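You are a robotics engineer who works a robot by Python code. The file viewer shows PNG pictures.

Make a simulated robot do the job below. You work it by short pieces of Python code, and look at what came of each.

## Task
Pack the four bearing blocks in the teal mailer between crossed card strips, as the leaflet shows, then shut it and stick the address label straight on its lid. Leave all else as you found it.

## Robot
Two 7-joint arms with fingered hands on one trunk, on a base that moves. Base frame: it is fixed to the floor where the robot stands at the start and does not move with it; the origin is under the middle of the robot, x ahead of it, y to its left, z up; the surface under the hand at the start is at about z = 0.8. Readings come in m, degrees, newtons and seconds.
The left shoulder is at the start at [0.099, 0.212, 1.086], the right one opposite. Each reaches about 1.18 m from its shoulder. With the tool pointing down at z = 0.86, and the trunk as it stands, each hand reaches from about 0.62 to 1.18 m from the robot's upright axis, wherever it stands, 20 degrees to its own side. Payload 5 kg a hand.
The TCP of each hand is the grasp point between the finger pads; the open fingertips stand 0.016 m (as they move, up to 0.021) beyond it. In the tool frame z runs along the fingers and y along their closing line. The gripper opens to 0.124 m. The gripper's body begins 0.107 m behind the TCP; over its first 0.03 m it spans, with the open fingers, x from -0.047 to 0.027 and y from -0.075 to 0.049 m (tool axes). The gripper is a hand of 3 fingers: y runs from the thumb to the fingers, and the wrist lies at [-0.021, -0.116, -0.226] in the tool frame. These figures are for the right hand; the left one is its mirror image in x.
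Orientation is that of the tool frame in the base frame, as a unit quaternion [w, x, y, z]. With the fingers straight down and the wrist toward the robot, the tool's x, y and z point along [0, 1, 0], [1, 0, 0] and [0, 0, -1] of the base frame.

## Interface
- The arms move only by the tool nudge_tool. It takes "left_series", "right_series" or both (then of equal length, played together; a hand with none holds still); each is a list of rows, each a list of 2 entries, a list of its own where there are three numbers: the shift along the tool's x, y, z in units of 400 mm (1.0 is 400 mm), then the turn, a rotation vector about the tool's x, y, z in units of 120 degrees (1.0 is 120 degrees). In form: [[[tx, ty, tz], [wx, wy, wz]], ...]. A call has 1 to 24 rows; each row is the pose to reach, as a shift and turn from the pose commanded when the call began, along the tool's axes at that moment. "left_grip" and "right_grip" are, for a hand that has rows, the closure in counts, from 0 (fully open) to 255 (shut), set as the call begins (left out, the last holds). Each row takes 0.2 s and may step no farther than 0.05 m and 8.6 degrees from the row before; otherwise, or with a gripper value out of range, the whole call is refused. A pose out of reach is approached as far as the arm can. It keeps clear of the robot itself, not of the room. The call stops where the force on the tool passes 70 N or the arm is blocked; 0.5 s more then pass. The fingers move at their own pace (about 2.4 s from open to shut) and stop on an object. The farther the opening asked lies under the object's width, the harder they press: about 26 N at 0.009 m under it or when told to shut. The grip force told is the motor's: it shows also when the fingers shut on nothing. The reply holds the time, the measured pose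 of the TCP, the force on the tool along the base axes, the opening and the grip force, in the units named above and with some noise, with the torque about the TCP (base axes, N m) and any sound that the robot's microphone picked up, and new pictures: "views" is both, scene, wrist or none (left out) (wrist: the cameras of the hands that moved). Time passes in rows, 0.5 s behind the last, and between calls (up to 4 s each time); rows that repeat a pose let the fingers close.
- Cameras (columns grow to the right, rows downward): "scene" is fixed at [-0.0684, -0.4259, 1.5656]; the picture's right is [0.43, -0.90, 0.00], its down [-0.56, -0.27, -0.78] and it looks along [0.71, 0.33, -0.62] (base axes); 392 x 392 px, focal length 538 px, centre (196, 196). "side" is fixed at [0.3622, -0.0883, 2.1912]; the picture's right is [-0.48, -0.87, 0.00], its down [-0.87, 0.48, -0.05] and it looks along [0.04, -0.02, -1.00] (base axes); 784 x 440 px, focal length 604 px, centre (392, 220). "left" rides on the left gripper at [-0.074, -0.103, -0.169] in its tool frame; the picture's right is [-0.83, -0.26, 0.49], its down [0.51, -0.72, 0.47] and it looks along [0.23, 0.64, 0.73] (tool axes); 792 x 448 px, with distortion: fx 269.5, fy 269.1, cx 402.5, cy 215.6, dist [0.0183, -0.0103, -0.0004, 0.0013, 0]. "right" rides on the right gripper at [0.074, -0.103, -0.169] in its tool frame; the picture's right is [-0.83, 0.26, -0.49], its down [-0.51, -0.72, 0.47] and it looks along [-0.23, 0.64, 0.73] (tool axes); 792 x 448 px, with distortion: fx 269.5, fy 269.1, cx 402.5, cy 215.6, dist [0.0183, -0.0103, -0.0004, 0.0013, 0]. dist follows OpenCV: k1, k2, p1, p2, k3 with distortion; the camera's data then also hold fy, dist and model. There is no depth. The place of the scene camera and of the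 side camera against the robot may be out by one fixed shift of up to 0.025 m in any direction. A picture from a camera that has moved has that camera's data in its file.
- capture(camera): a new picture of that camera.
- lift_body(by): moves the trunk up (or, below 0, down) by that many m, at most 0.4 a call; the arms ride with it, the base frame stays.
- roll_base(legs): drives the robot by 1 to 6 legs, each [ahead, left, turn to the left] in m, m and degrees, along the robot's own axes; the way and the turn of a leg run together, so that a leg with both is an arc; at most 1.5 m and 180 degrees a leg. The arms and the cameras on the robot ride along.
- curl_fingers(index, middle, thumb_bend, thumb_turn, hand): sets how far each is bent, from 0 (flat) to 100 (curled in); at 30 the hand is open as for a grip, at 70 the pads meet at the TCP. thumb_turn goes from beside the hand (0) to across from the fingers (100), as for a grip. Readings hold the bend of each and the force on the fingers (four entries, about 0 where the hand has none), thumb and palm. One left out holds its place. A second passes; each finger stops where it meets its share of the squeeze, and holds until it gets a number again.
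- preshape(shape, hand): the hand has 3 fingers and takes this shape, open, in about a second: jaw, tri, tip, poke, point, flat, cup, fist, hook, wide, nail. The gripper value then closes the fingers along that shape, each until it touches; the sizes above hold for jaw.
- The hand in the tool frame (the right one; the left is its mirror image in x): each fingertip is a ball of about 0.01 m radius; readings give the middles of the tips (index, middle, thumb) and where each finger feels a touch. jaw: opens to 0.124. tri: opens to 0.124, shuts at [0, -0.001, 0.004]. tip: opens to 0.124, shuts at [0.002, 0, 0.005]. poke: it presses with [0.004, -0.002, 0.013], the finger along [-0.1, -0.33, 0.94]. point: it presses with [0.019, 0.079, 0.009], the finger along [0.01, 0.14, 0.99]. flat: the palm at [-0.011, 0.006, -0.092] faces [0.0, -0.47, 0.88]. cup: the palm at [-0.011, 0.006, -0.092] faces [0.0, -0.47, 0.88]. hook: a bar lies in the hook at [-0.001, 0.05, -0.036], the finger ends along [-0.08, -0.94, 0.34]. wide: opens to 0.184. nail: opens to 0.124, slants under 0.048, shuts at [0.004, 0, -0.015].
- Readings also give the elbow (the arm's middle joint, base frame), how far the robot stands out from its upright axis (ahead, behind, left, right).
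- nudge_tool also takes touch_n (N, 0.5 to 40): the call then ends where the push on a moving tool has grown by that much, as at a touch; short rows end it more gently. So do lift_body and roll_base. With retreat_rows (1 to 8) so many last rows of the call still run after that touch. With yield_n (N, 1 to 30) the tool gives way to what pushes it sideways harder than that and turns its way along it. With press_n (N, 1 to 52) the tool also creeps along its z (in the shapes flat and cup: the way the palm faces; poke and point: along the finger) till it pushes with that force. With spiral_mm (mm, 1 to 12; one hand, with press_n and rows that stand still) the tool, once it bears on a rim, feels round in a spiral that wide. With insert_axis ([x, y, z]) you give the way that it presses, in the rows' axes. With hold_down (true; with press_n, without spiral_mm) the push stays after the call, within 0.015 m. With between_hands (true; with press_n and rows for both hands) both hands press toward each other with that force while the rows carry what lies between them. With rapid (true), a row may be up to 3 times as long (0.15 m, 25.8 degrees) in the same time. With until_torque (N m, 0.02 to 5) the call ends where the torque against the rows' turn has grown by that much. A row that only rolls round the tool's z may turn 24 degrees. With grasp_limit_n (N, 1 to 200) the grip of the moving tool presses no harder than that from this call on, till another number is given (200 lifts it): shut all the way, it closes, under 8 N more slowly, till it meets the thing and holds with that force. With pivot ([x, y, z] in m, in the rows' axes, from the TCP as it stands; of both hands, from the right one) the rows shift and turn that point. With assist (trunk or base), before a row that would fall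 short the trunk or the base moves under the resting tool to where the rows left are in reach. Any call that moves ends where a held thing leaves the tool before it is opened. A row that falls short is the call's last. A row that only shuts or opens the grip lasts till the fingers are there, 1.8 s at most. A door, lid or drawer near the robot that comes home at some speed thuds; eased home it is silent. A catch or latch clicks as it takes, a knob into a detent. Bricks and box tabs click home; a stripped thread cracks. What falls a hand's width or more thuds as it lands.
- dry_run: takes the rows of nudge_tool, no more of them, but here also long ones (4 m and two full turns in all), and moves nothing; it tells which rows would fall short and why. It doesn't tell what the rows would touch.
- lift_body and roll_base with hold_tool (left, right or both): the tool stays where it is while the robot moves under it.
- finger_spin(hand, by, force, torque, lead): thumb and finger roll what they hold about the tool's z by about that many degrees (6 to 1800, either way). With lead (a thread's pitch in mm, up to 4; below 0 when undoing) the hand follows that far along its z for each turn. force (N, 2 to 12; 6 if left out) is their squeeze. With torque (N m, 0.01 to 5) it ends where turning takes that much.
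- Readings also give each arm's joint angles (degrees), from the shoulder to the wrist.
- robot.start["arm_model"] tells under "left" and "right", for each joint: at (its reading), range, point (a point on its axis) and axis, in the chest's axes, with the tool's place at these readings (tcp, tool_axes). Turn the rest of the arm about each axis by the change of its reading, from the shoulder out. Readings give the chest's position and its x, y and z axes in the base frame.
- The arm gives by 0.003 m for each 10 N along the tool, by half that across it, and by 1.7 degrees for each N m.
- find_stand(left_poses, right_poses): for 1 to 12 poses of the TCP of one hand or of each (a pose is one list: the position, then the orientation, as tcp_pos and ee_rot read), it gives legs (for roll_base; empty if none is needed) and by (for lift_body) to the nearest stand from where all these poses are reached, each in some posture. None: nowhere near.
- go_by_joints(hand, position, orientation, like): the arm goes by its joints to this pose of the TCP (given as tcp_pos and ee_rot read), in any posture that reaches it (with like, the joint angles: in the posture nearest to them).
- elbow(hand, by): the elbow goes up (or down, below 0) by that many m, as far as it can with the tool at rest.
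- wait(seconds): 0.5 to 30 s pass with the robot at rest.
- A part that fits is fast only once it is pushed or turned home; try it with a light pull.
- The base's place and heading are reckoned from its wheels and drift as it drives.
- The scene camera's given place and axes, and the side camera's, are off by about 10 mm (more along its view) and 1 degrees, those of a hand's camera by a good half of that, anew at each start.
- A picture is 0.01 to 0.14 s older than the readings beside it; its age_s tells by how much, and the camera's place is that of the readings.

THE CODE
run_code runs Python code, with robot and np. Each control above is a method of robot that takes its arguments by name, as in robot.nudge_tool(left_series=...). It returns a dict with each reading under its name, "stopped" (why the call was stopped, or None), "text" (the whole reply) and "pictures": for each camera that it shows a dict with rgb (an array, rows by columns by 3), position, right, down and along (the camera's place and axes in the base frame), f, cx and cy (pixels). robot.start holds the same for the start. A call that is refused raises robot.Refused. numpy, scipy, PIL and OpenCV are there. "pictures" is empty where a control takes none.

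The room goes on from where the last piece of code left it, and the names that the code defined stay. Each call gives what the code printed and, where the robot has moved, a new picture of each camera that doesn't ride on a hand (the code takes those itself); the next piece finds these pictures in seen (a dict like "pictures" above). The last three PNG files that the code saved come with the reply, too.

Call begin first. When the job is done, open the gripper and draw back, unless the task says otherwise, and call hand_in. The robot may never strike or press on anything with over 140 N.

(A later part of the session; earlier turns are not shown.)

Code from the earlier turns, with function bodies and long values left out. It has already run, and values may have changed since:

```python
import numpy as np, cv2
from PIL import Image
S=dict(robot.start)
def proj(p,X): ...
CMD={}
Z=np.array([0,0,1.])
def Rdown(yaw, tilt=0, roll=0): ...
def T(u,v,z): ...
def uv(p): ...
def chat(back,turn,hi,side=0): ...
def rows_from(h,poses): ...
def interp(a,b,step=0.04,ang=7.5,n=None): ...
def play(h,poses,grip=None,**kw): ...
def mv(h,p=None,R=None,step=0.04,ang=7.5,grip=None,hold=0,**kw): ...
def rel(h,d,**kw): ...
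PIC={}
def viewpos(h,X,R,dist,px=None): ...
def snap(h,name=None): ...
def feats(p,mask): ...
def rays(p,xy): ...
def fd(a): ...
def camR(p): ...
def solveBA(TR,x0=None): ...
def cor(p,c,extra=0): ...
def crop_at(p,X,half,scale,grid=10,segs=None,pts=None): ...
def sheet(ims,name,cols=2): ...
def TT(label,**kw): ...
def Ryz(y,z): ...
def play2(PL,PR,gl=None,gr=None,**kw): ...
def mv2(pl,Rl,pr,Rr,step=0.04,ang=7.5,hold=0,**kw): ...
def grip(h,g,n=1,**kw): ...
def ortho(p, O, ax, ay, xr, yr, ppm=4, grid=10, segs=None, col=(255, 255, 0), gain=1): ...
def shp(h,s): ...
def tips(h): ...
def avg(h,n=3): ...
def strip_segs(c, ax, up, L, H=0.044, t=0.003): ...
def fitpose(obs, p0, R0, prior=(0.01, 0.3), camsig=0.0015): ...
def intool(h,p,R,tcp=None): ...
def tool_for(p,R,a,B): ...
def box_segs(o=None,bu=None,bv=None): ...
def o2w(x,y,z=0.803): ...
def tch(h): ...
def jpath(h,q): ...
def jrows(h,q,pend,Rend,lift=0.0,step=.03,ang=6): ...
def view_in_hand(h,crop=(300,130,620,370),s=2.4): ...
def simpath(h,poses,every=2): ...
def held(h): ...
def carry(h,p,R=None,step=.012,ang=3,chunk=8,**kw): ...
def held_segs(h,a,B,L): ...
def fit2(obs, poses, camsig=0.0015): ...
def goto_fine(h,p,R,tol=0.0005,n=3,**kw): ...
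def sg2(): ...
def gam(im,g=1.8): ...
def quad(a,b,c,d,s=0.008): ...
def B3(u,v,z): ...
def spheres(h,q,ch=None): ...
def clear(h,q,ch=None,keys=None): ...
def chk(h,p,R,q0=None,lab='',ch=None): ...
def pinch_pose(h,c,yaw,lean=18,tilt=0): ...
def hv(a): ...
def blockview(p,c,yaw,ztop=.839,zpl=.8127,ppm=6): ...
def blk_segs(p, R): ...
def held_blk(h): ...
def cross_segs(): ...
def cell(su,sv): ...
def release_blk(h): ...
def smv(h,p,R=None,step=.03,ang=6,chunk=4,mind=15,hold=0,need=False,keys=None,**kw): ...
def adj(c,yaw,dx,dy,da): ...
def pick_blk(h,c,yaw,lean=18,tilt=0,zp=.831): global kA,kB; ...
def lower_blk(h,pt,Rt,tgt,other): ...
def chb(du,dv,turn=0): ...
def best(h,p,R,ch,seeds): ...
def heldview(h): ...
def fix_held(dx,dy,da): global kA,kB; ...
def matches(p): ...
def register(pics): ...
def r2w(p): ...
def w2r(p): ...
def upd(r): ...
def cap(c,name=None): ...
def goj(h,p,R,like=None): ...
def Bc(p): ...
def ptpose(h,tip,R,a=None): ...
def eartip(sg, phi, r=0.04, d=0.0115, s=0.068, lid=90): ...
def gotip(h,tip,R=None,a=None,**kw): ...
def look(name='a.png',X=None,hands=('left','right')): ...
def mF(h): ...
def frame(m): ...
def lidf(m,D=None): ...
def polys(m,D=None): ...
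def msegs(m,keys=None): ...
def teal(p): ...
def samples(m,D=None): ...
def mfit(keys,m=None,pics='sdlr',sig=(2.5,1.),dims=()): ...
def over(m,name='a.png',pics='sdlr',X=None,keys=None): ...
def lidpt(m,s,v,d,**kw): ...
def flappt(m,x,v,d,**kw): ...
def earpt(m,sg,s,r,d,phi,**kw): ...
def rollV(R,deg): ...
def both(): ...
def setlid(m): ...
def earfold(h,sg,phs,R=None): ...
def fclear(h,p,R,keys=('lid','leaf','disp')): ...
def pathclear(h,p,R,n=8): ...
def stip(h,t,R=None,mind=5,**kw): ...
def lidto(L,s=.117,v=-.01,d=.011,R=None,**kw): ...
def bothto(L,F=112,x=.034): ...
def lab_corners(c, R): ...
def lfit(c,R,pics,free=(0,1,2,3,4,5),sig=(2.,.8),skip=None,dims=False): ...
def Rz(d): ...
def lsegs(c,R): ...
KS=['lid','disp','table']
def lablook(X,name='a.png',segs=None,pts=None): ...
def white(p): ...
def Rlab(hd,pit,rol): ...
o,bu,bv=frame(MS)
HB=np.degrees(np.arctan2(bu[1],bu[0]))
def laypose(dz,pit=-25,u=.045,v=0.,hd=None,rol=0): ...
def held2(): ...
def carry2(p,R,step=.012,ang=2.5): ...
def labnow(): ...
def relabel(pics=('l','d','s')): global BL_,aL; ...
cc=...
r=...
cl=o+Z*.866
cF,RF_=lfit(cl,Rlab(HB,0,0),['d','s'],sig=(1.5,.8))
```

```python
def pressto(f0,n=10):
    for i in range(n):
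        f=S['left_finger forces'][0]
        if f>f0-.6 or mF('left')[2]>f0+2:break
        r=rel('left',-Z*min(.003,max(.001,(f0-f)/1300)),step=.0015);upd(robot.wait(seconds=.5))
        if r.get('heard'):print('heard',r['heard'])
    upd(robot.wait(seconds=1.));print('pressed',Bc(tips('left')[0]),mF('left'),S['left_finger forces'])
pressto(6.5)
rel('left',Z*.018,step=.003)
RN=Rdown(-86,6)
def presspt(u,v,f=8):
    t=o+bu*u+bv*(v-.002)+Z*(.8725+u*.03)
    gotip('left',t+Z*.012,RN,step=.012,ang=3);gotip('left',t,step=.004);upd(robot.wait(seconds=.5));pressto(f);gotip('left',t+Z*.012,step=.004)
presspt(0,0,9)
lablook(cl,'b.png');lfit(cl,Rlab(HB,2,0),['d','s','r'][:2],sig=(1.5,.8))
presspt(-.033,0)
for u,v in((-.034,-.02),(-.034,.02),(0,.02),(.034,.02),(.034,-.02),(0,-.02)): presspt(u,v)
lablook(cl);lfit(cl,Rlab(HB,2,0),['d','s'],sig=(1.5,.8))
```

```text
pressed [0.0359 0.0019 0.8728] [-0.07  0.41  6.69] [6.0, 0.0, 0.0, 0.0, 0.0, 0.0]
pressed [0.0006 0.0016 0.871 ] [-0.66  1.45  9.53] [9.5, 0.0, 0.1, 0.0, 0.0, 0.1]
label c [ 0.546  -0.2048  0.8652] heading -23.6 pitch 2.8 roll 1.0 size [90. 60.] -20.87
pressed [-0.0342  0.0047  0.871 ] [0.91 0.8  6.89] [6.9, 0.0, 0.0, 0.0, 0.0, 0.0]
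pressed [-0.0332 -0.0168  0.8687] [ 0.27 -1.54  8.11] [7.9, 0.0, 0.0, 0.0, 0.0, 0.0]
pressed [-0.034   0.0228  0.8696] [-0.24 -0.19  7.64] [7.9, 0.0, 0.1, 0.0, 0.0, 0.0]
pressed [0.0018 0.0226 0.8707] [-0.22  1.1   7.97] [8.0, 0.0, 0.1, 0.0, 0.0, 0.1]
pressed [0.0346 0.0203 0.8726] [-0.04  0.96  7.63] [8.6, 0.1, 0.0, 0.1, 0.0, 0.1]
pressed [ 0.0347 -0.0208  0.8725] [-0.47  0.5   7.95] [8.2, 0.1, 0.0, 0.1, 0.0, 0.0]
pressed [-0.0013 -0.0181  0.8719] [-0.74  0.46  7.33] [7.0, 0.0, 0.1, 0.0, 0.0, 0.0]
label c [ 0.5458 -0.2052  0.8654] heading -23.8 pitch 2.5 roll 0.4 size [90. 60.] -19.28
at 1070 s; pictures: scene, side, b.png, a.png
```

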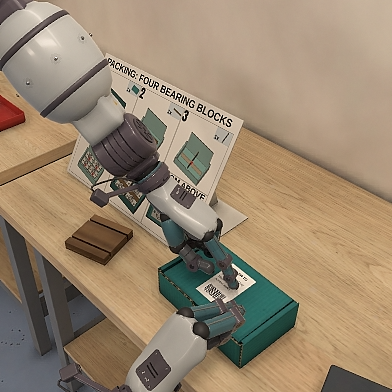

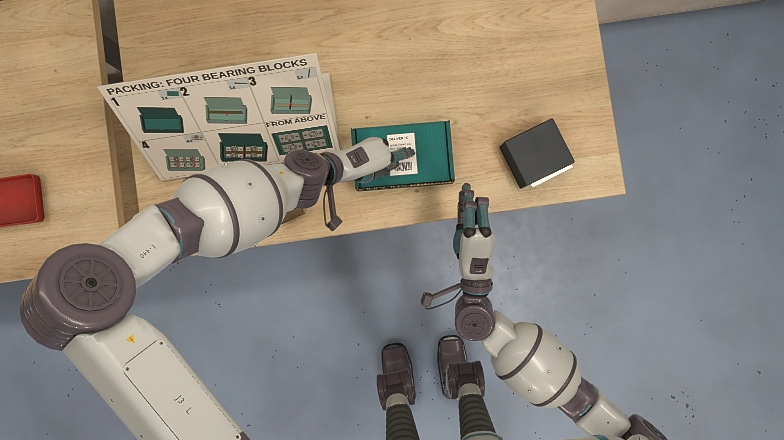

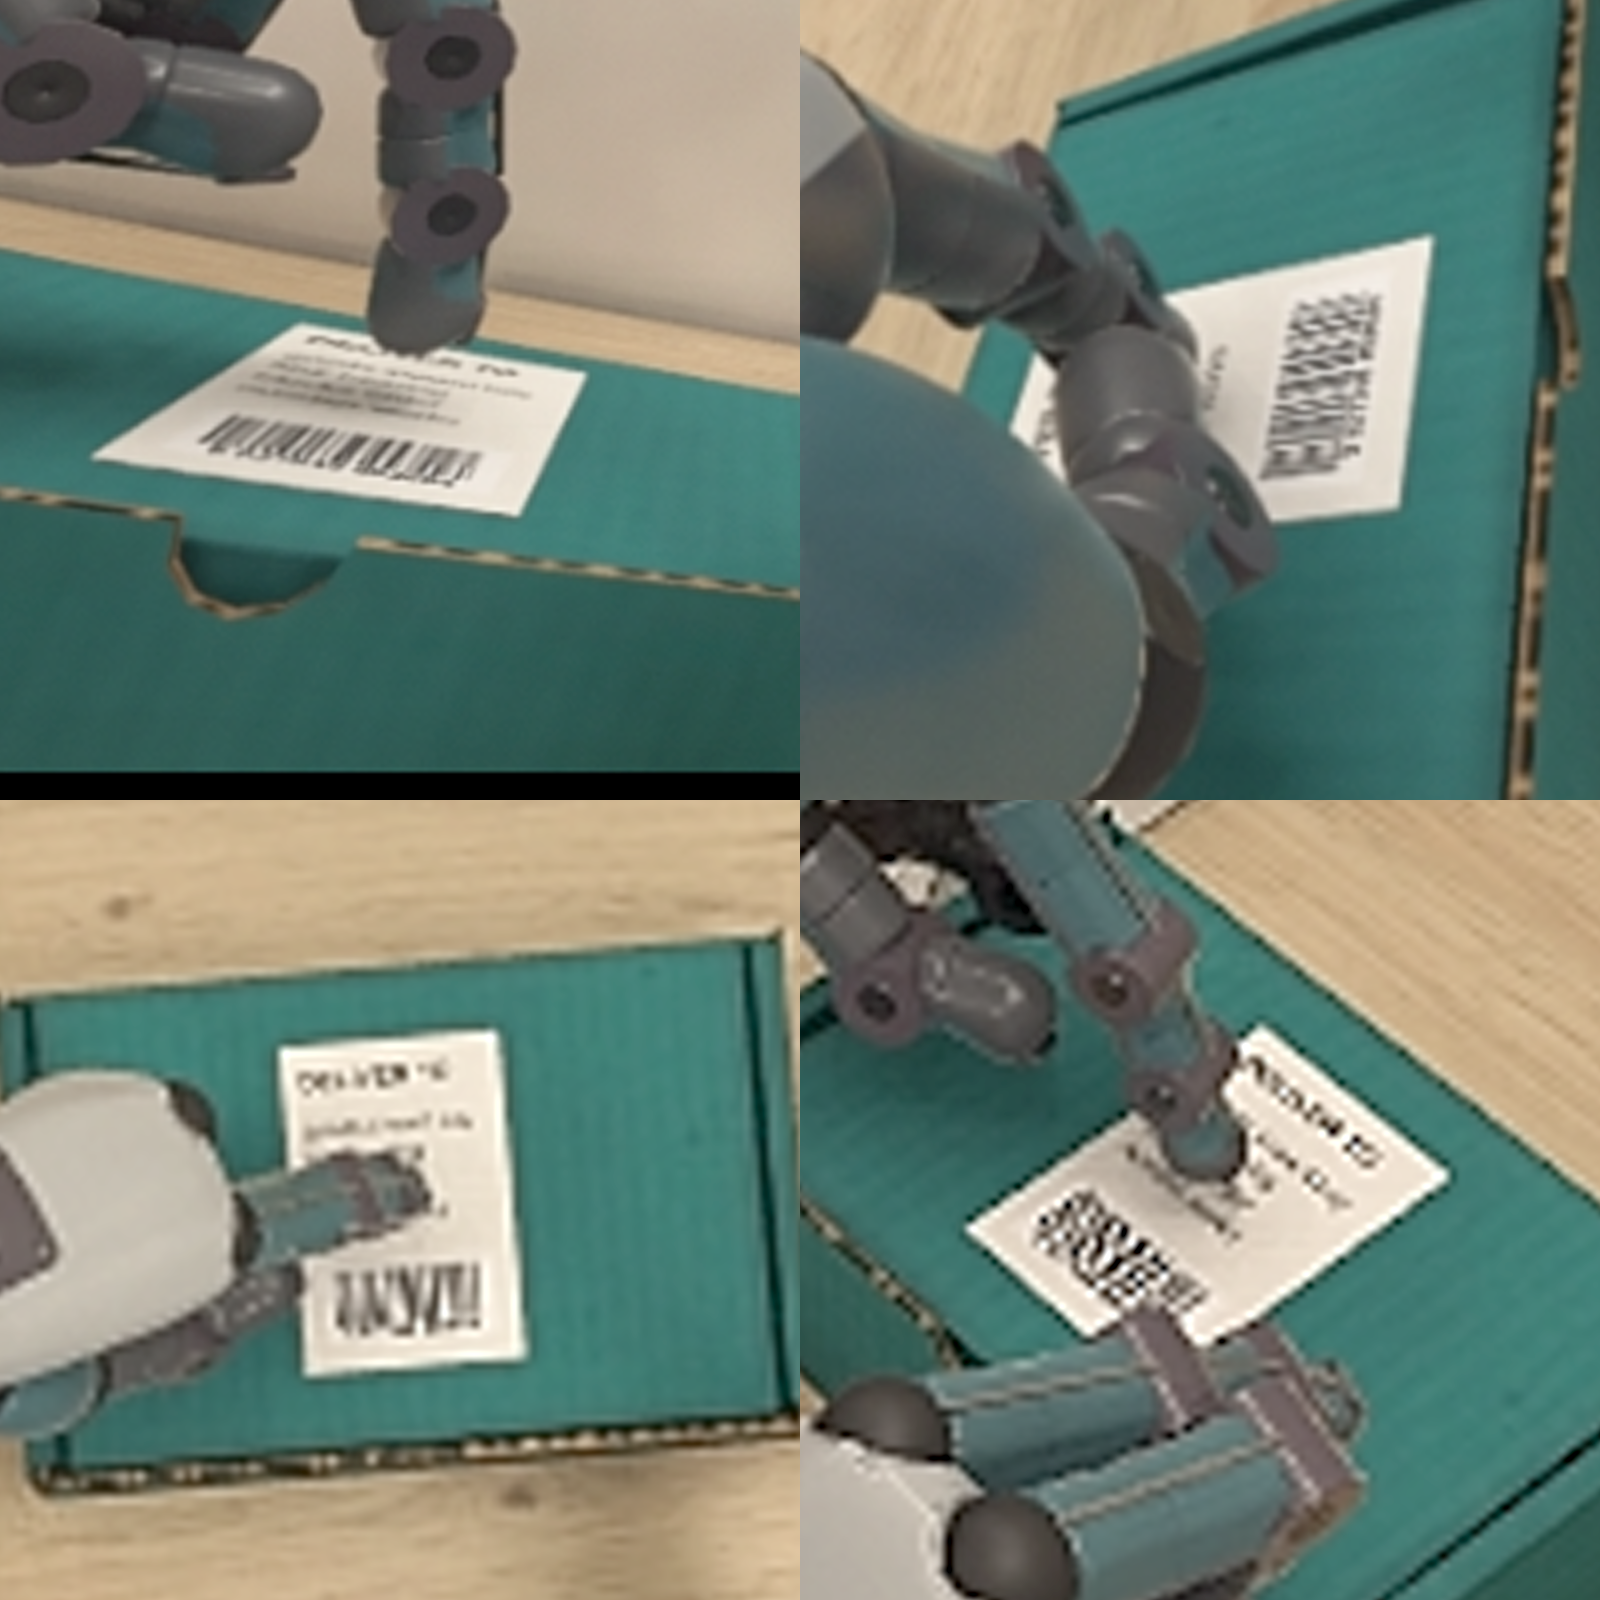

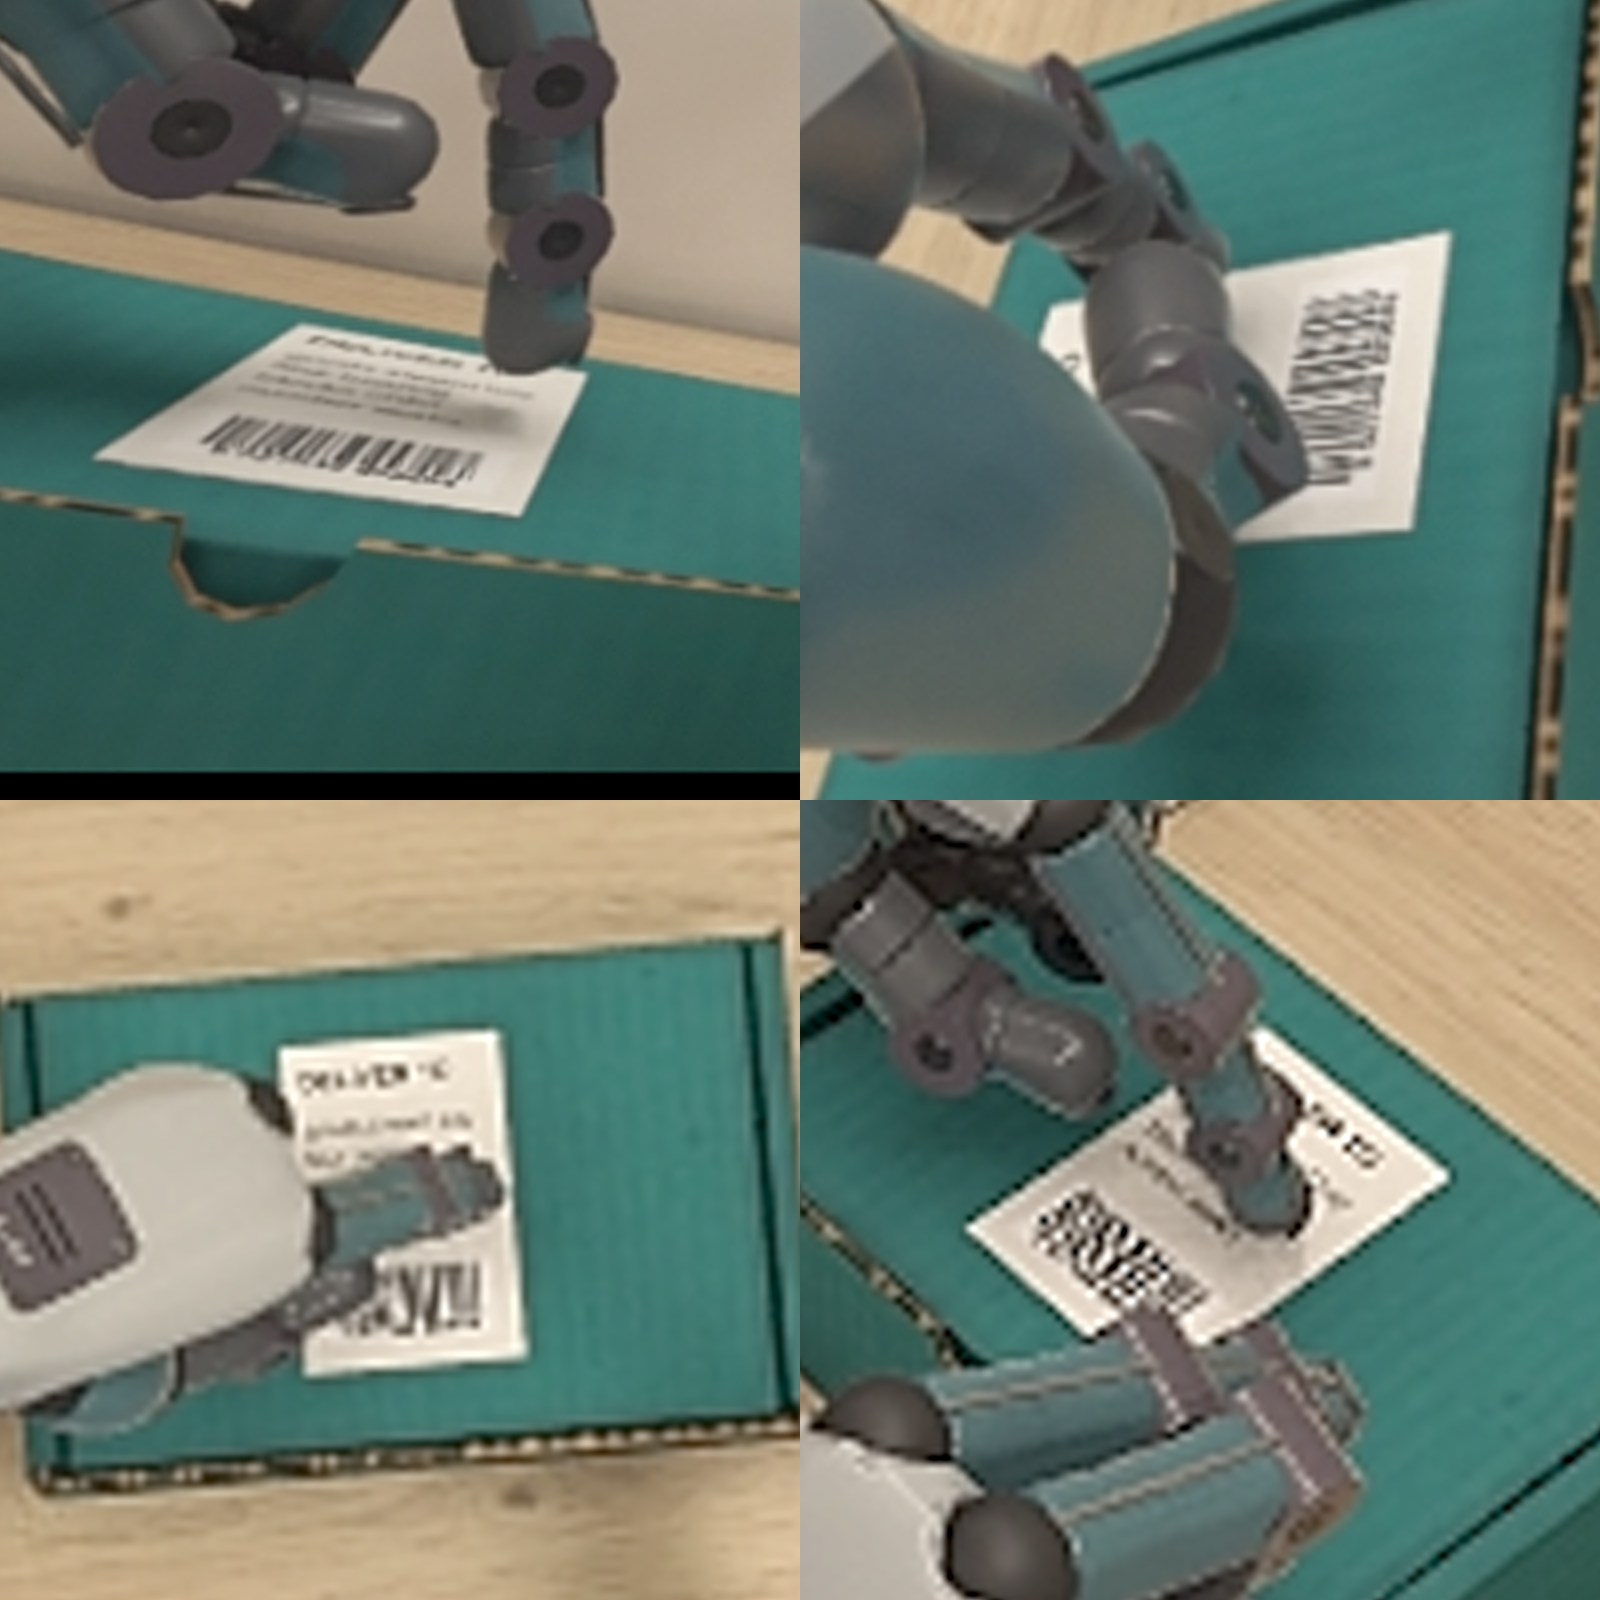

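```python
t=o+bu*(-.005)+bv*(-.002)+Z*.8723
gotip('left',t+Z*.012,RN,step=.012);gotip('left',t+Z*.001,step=.003);upd(robot.wait(seconds=.5));pressto(2.0)
cap('side','t0');cap('scene','u0');cap('right','v0')
for i in range(4):
    rel('left',bu*.003+Z*.0001,step=.001);print(Bc(tips('left')[0]),*both()[3:])
rel('left',Z*.015,step=.004)
ok=stip('left',o+bv*.15-bu*.06+Z*.98,Rdown(-72,18),step=.025,ang=3)
cap('side','t1');cap('scene','u1');cap('right','v1')
def sh(a,b,X,hw):
    u,v=np.round(proj(PIC[a],X)[0]).astype(int);A=[cv2.cvtColor(np.asarray(PIC[k]['rgb']).astype(np.uint8),cv2.COLOR_RGB2GRAY).astype(np.float32)[v-hw:v+hw,u-hw:u+hw] for k in(a,b)]
    return np.round(cv2.phaseCorrelate(A[0],A[1],cv2.createHanningWindow((2*hw,2*hw),cv2.CV_32F))[0],2)
print('label near end, right cam px',sh('v0','v1',o-bu*.04+Z*.864,20),'notch',sh('v0','v1',o-bu*.067+Z*.86,20))
lablook(cl);lfit(cl,Rlab(HB,2,0),['d','s'],sig=(1.5,.8));mfit(['du','dv','th'],pics='sd',sig=(1.5,.8))
```

```text
pressed [-0.0044  0.0029  0.8711] [-0.35  0.37  2.64] [2.4, 0.1, 0.1, 0.0, 0.0, 0.1]
[-0.0049  0.0024  0.8724] L [-1.16 -0.15  2.  ] [2.0, 0.0, 0.0, 0.1, 0.1, 0.1]
[-0.      0.003   0.8717] L [-1.13  0.75  2.25] [2.6, 0.0, 0.0, 0.0, 0.1, 0.0]
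[0.0034 0.0022 0.8724] L [-1.18  0.21  2.13] [3.0, 0.0, 0.0, 0.0, 0.0, 0.1]
[0.0054 0.001  0.8723] L [-1.32 -0.53  2.15] [2.2, 0.0, 0.0, 0.0, 0.0, 0.0]
left {'lid': (20, 'itip'), 'leaf': (86, 'mdip'), 'disp': (226, 'itip')}
smv ok, worst (48, 'pip', 'lid') q [ 126.   68. -145.  121.   22.   -1.   56.] el [0.15 0.65 1.39]
label near end, right cam px [0.89 0.7 ] notch [0.38 0.78]
label c [ 0.5462 -0.2049  0.865 ] heading -23.6 pitch 2.7 roll 0.9 size [90. 60.] -24.24
{'du': 1.2, 'dv': 0.5, 'th': -2.3, 'L': -1.5, 'eR': 90, 'eL': 90, 'F': 90} {} -116.8
at 1086 s; pictures: scene, side, a.png
```

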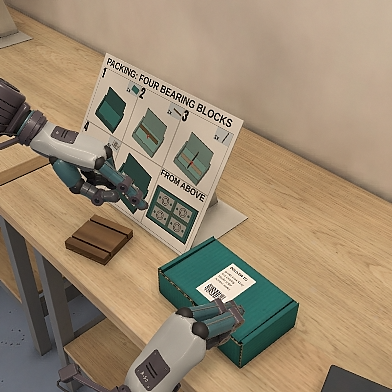

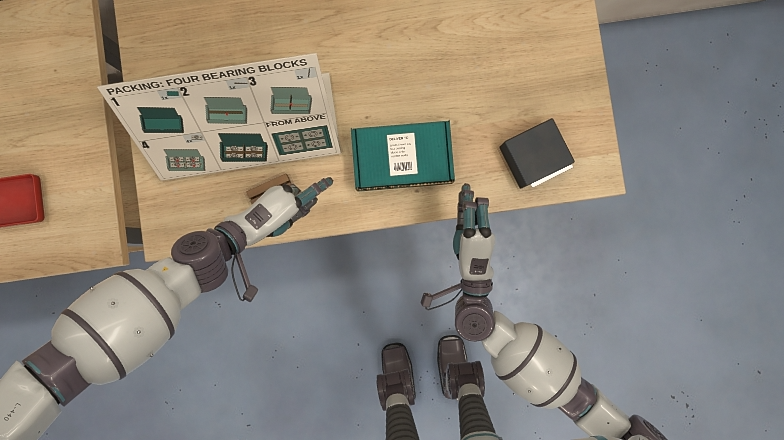

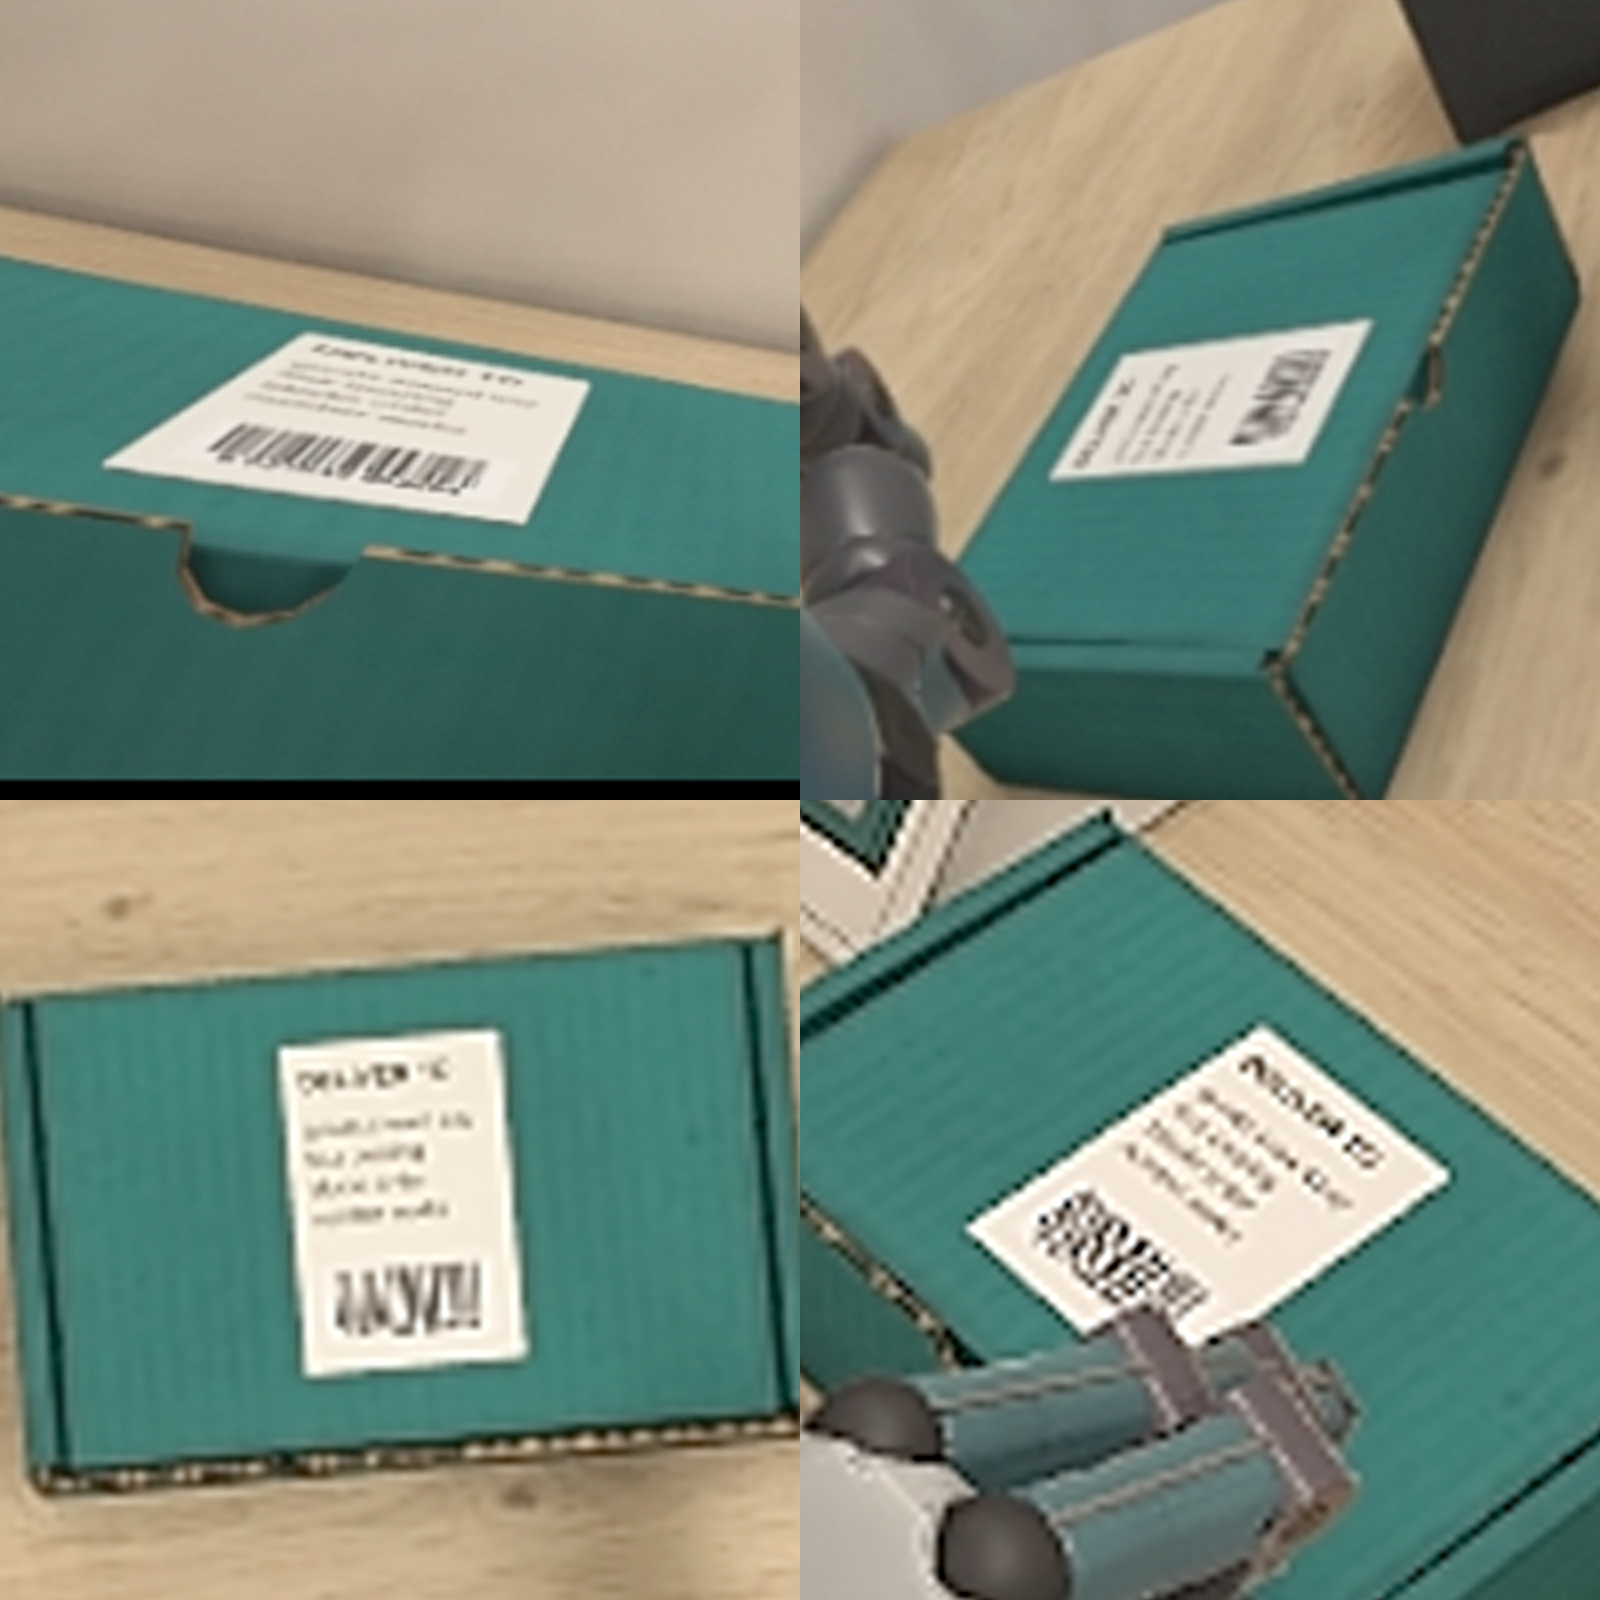

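```python
RN2=Rdown(-86,20)
t=o+bu*(-.005)+bv*(-.002)+Z*.8735
ok=stip('left',t+Z*.03,RN2,step=.025,ang=3)
gotip('left',t+Z*.012,step=.008);gotip('left',t+Z*.002,step=.003);upd(robot.wait(seconds=.5));pressto(2.0)
for i in range(4):
    rel('left',bu*.003+Z*.0001,step=.001);print(Bc(tips('left')[0]),*both()[3:])
lablook(cl,'b.png')
rel('left',Z*.015,step=.004)
ok=stip('left',o+bv*.15-bu*.06+Z*.98,Rdown(-72,18),step=.025,ang=3)
lablook(cl);lfit(cl,Rlab(HB,2,0),['d','s'],sig=(1.5,.8));mfit(['du','dv','th'],pics='sd',sig=(1.5,.8))
```

```text
left {'lid': (30, 'itip'), 'leaf': (92, 'mdip'), 'disp': (215, 'itip')}
smv ok, worst (45, 'pip', 'lid') q [ 103.   48. -127.  104.   20.    5.   54.] el [0.3  0.55 1.31]
pressed [-0.0046  0.0037  0.871 ] [ 0.26 -0.51  2.25] [2.3, 0.1, 0.0, 0.0, 0.0, 0.0]
[-0.0032  0.0039  0.8729] L [-1.59 -0.17  2.94] [2.6, 0.0, 0.0, 0.0, 0.0, 0.1]
[0.0003 0.0035 0.8718] L [-1.45  0.12  2.45] [2.6, 0.0, 0.0, 0.0, 0.0, 0.0]
[0.0029 0.0032 0.8735] L [-1.31  0.96  3.1 ] [2.2, 0.1, 0.0, 0.1, 0.0, 0.1]
[0.0059 0.0027 0.8718] L [-1.11  0.52  2.37] [2.2, 0.0, 0.0, 0.0, 0.0, 0.1]
left {'lid': (21, 'itip'), 'leaf': (78, 'mdip'), 'disp': (226, 'itip')}
smv ok, worst (40, 'pip', 'lid') q [ 126.   68. -146.  121.   16.   -1.   62.] el [0.15 0.65 1.39]
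label c [ 0.5462 -0.2049  0.865 ] heading -23.6 pitch 2.8 roll 1.1 size [90. 60.] -24.48
{'du': 1.3, 'dv': 0.6, 'th': -2.3, 'L': -1.5, 'eR': 90, 'eL': 90, 'F': 90} {} -116.9
at 1107 s; pictures: scene, side, b.png, a.png
```

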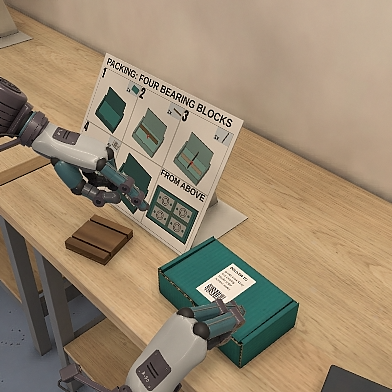

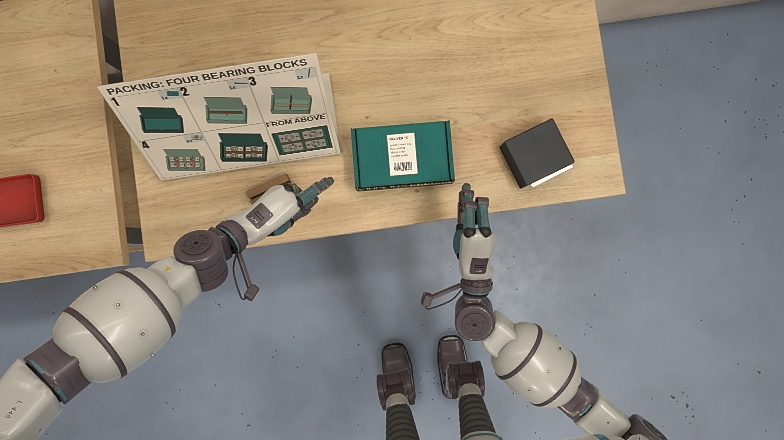

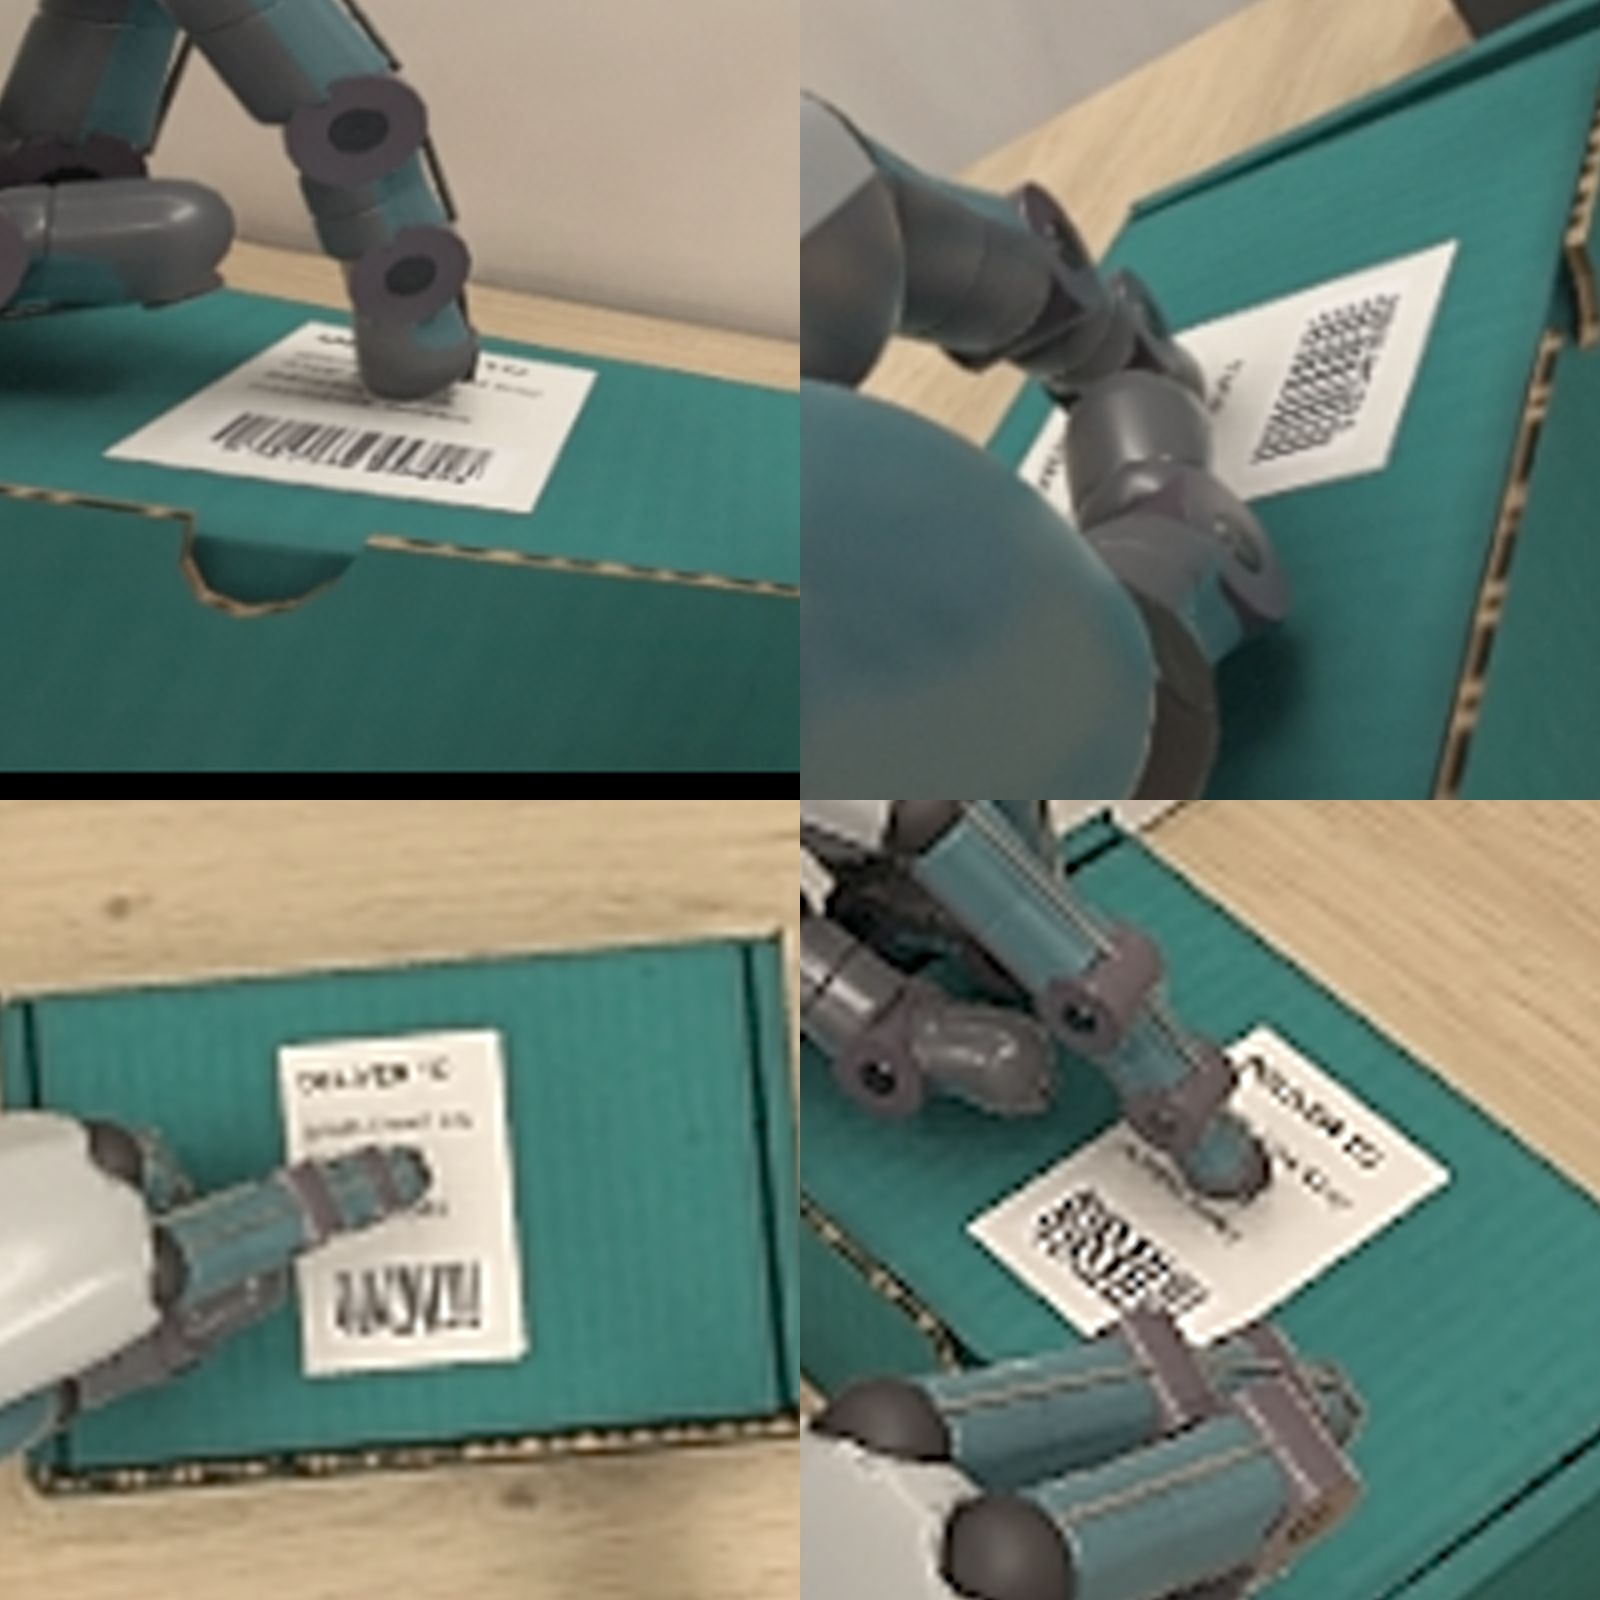

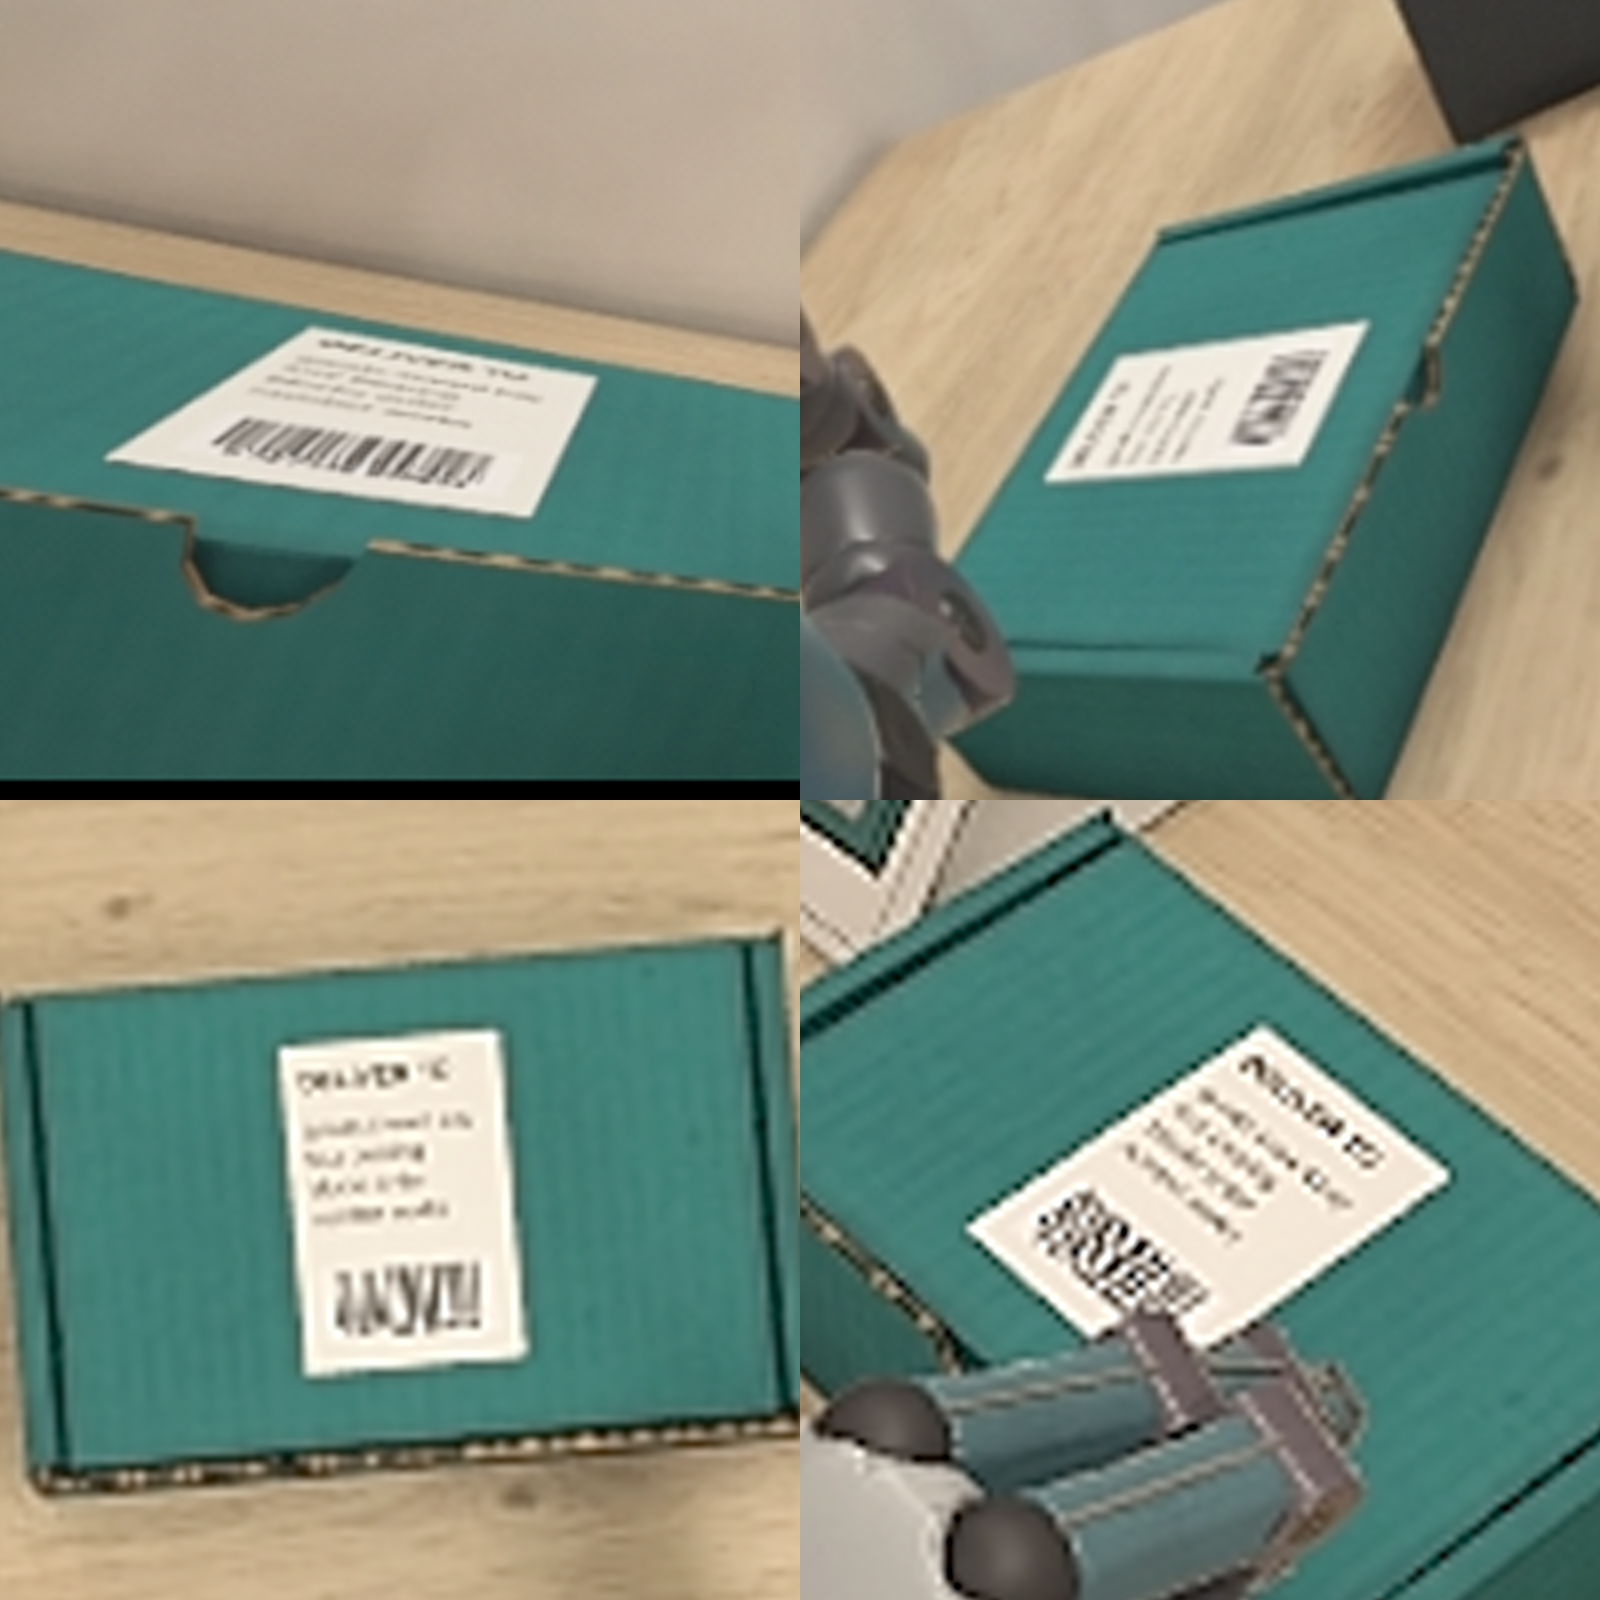

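```python
t=o+bv*(-.002)+Z*.8725
ok=stip('left',t+Z*.03,RN,step=.025,ang=3)
presspt(0,0,13)
ok=stip('left',o+bv*.15-bu*.08+Z*1.0,Rdown(-72,15),step=.025,ang=3)
ok=ok and smv('left',T(.42,.24,1.05),Rdown(-60,15),keys=['lid','leaf','table'])
ok2=smv('right',T(.36,-.26,1.0),Rdown(-10,72),keys=KS,step=.025)
if ok and ok2:
    shp('left','jaw');shp('right','jaw');grip('left',0,6);grip('right',0,6)
r=upd(robot.wait(seconds=20));print(r.get('heard'),S['left_force'],S['right_force'])
print(clear('left',np.array(S['left_joint angles'])),clear('right',np.array(S['right_joint angles'])))
pd=cap('side','d');ps=cap('scene','s');cap('left','l');cap('right','r')
lfit(cl,Rlab(HB,2,0),['d','s'],sig=(1.5,.8));mfit(['du','dv','th'],pics='sd',sig=(1.5,.8))
Image.fromarray(ortho(pd,o+Z*.865,-bv,bu,(-130,130),(-85,85),ppm=5,gain=1.3)).save('a.png')
Image.fromarray(np.vstack([np.asarray(PIC['side0']['rgb']),np.asarray(pd['rgb'])]).astype(np.uint8)).resize((1176,1320)).save('b.png')
sheet([cv2.resize(np.asarray(k['rgb']).astype(np.uint8),None,fx=2,fy=2,interpolation=cv2.INTER_CUBIC) for k in(PIC['scene0'],ps)],'c.png')
```

```text
left {'lid': (29, 'itip'), 'leaf': (97, 'mdip'), 'disp': (215, 'itip')}
smv ok, worst (53, 'pip', 'lid') q [ 121.   34. -146.  105.   24.    2.   68.] el [0.36 0.46 1.44]
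pressed [0.0007 0.0016 0.872 ] [-0.76  0.7  14.42] [14.5, 0.0, 0.0, 0.1, 0.0, 0.0]
left {'lid': (20, 'itip'), 'leaf': (92, 'mdip'), 'disp': (227, 'itip')}
smv ok, worst (48, 'pip', 'lid') q [ 131.   71. -146.  125.   70.   -8.    9.] el [0.13 0.66 1.4 ]
smv ok, worst (194, 'pip', 'lid') q [ 123.   88. -126.  140.   53.  -28.   29.] el [0.01 0.69 1.34]
smv ok, worst (162, 'thumb', 'table') q [-21.  65. -24. 134.  77.  59. -48.] el [-0.13 -0.64  1.15]
left grip 0 w 0.116 gf 0.1 tips [[-0.009, 0.0687, 0.0048], [0.0154, 0.0708, 0.0051], [-0.001, -0.0724, 0.0019]] ff [0.0, 0.1, 0.0, 0.0, 0.0, 0.1]
right grip 0 w 0.1172 gf 0.1 tips [[0.0074, 0.0712, 0.0043], [-0.0157, 0.0709, 0.0048], [-0.0004, -0.0718, 0.0014]] ff [0.0, 0.0, 0.0, 0.1, 0.0, 0.0]
None [-0.6, 0.0, -0.2] [-1.0, -0.5, 0.3]
{'lid': (255, 'pip'), 'leaf': (262, 'pip'), 'wall': (604, 'pip'), 'disp': (492, 'pip'), 'table': (280, 'pip')} {'lid': (297, 'pip'), 'leaf': (528, 'pip'), 'wall': (723, 'pip'), 'disp': (211, 'pip'), 'table': (238, 'thumb')}
label c [ 0.5463 -0.205   0.8649] heading -23.6 pitch 2.9 roll 1.2 size [90. 60.] -26.4
{'du': 1.3, 'dv': 0.5, 'th': -2.3, 'L': -1.5, 'eR': 90, 'eL': 90, 'F': 90} {} -127.8
at 1156 s; pictures: scene, side, a.png, b.png, c.png
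```

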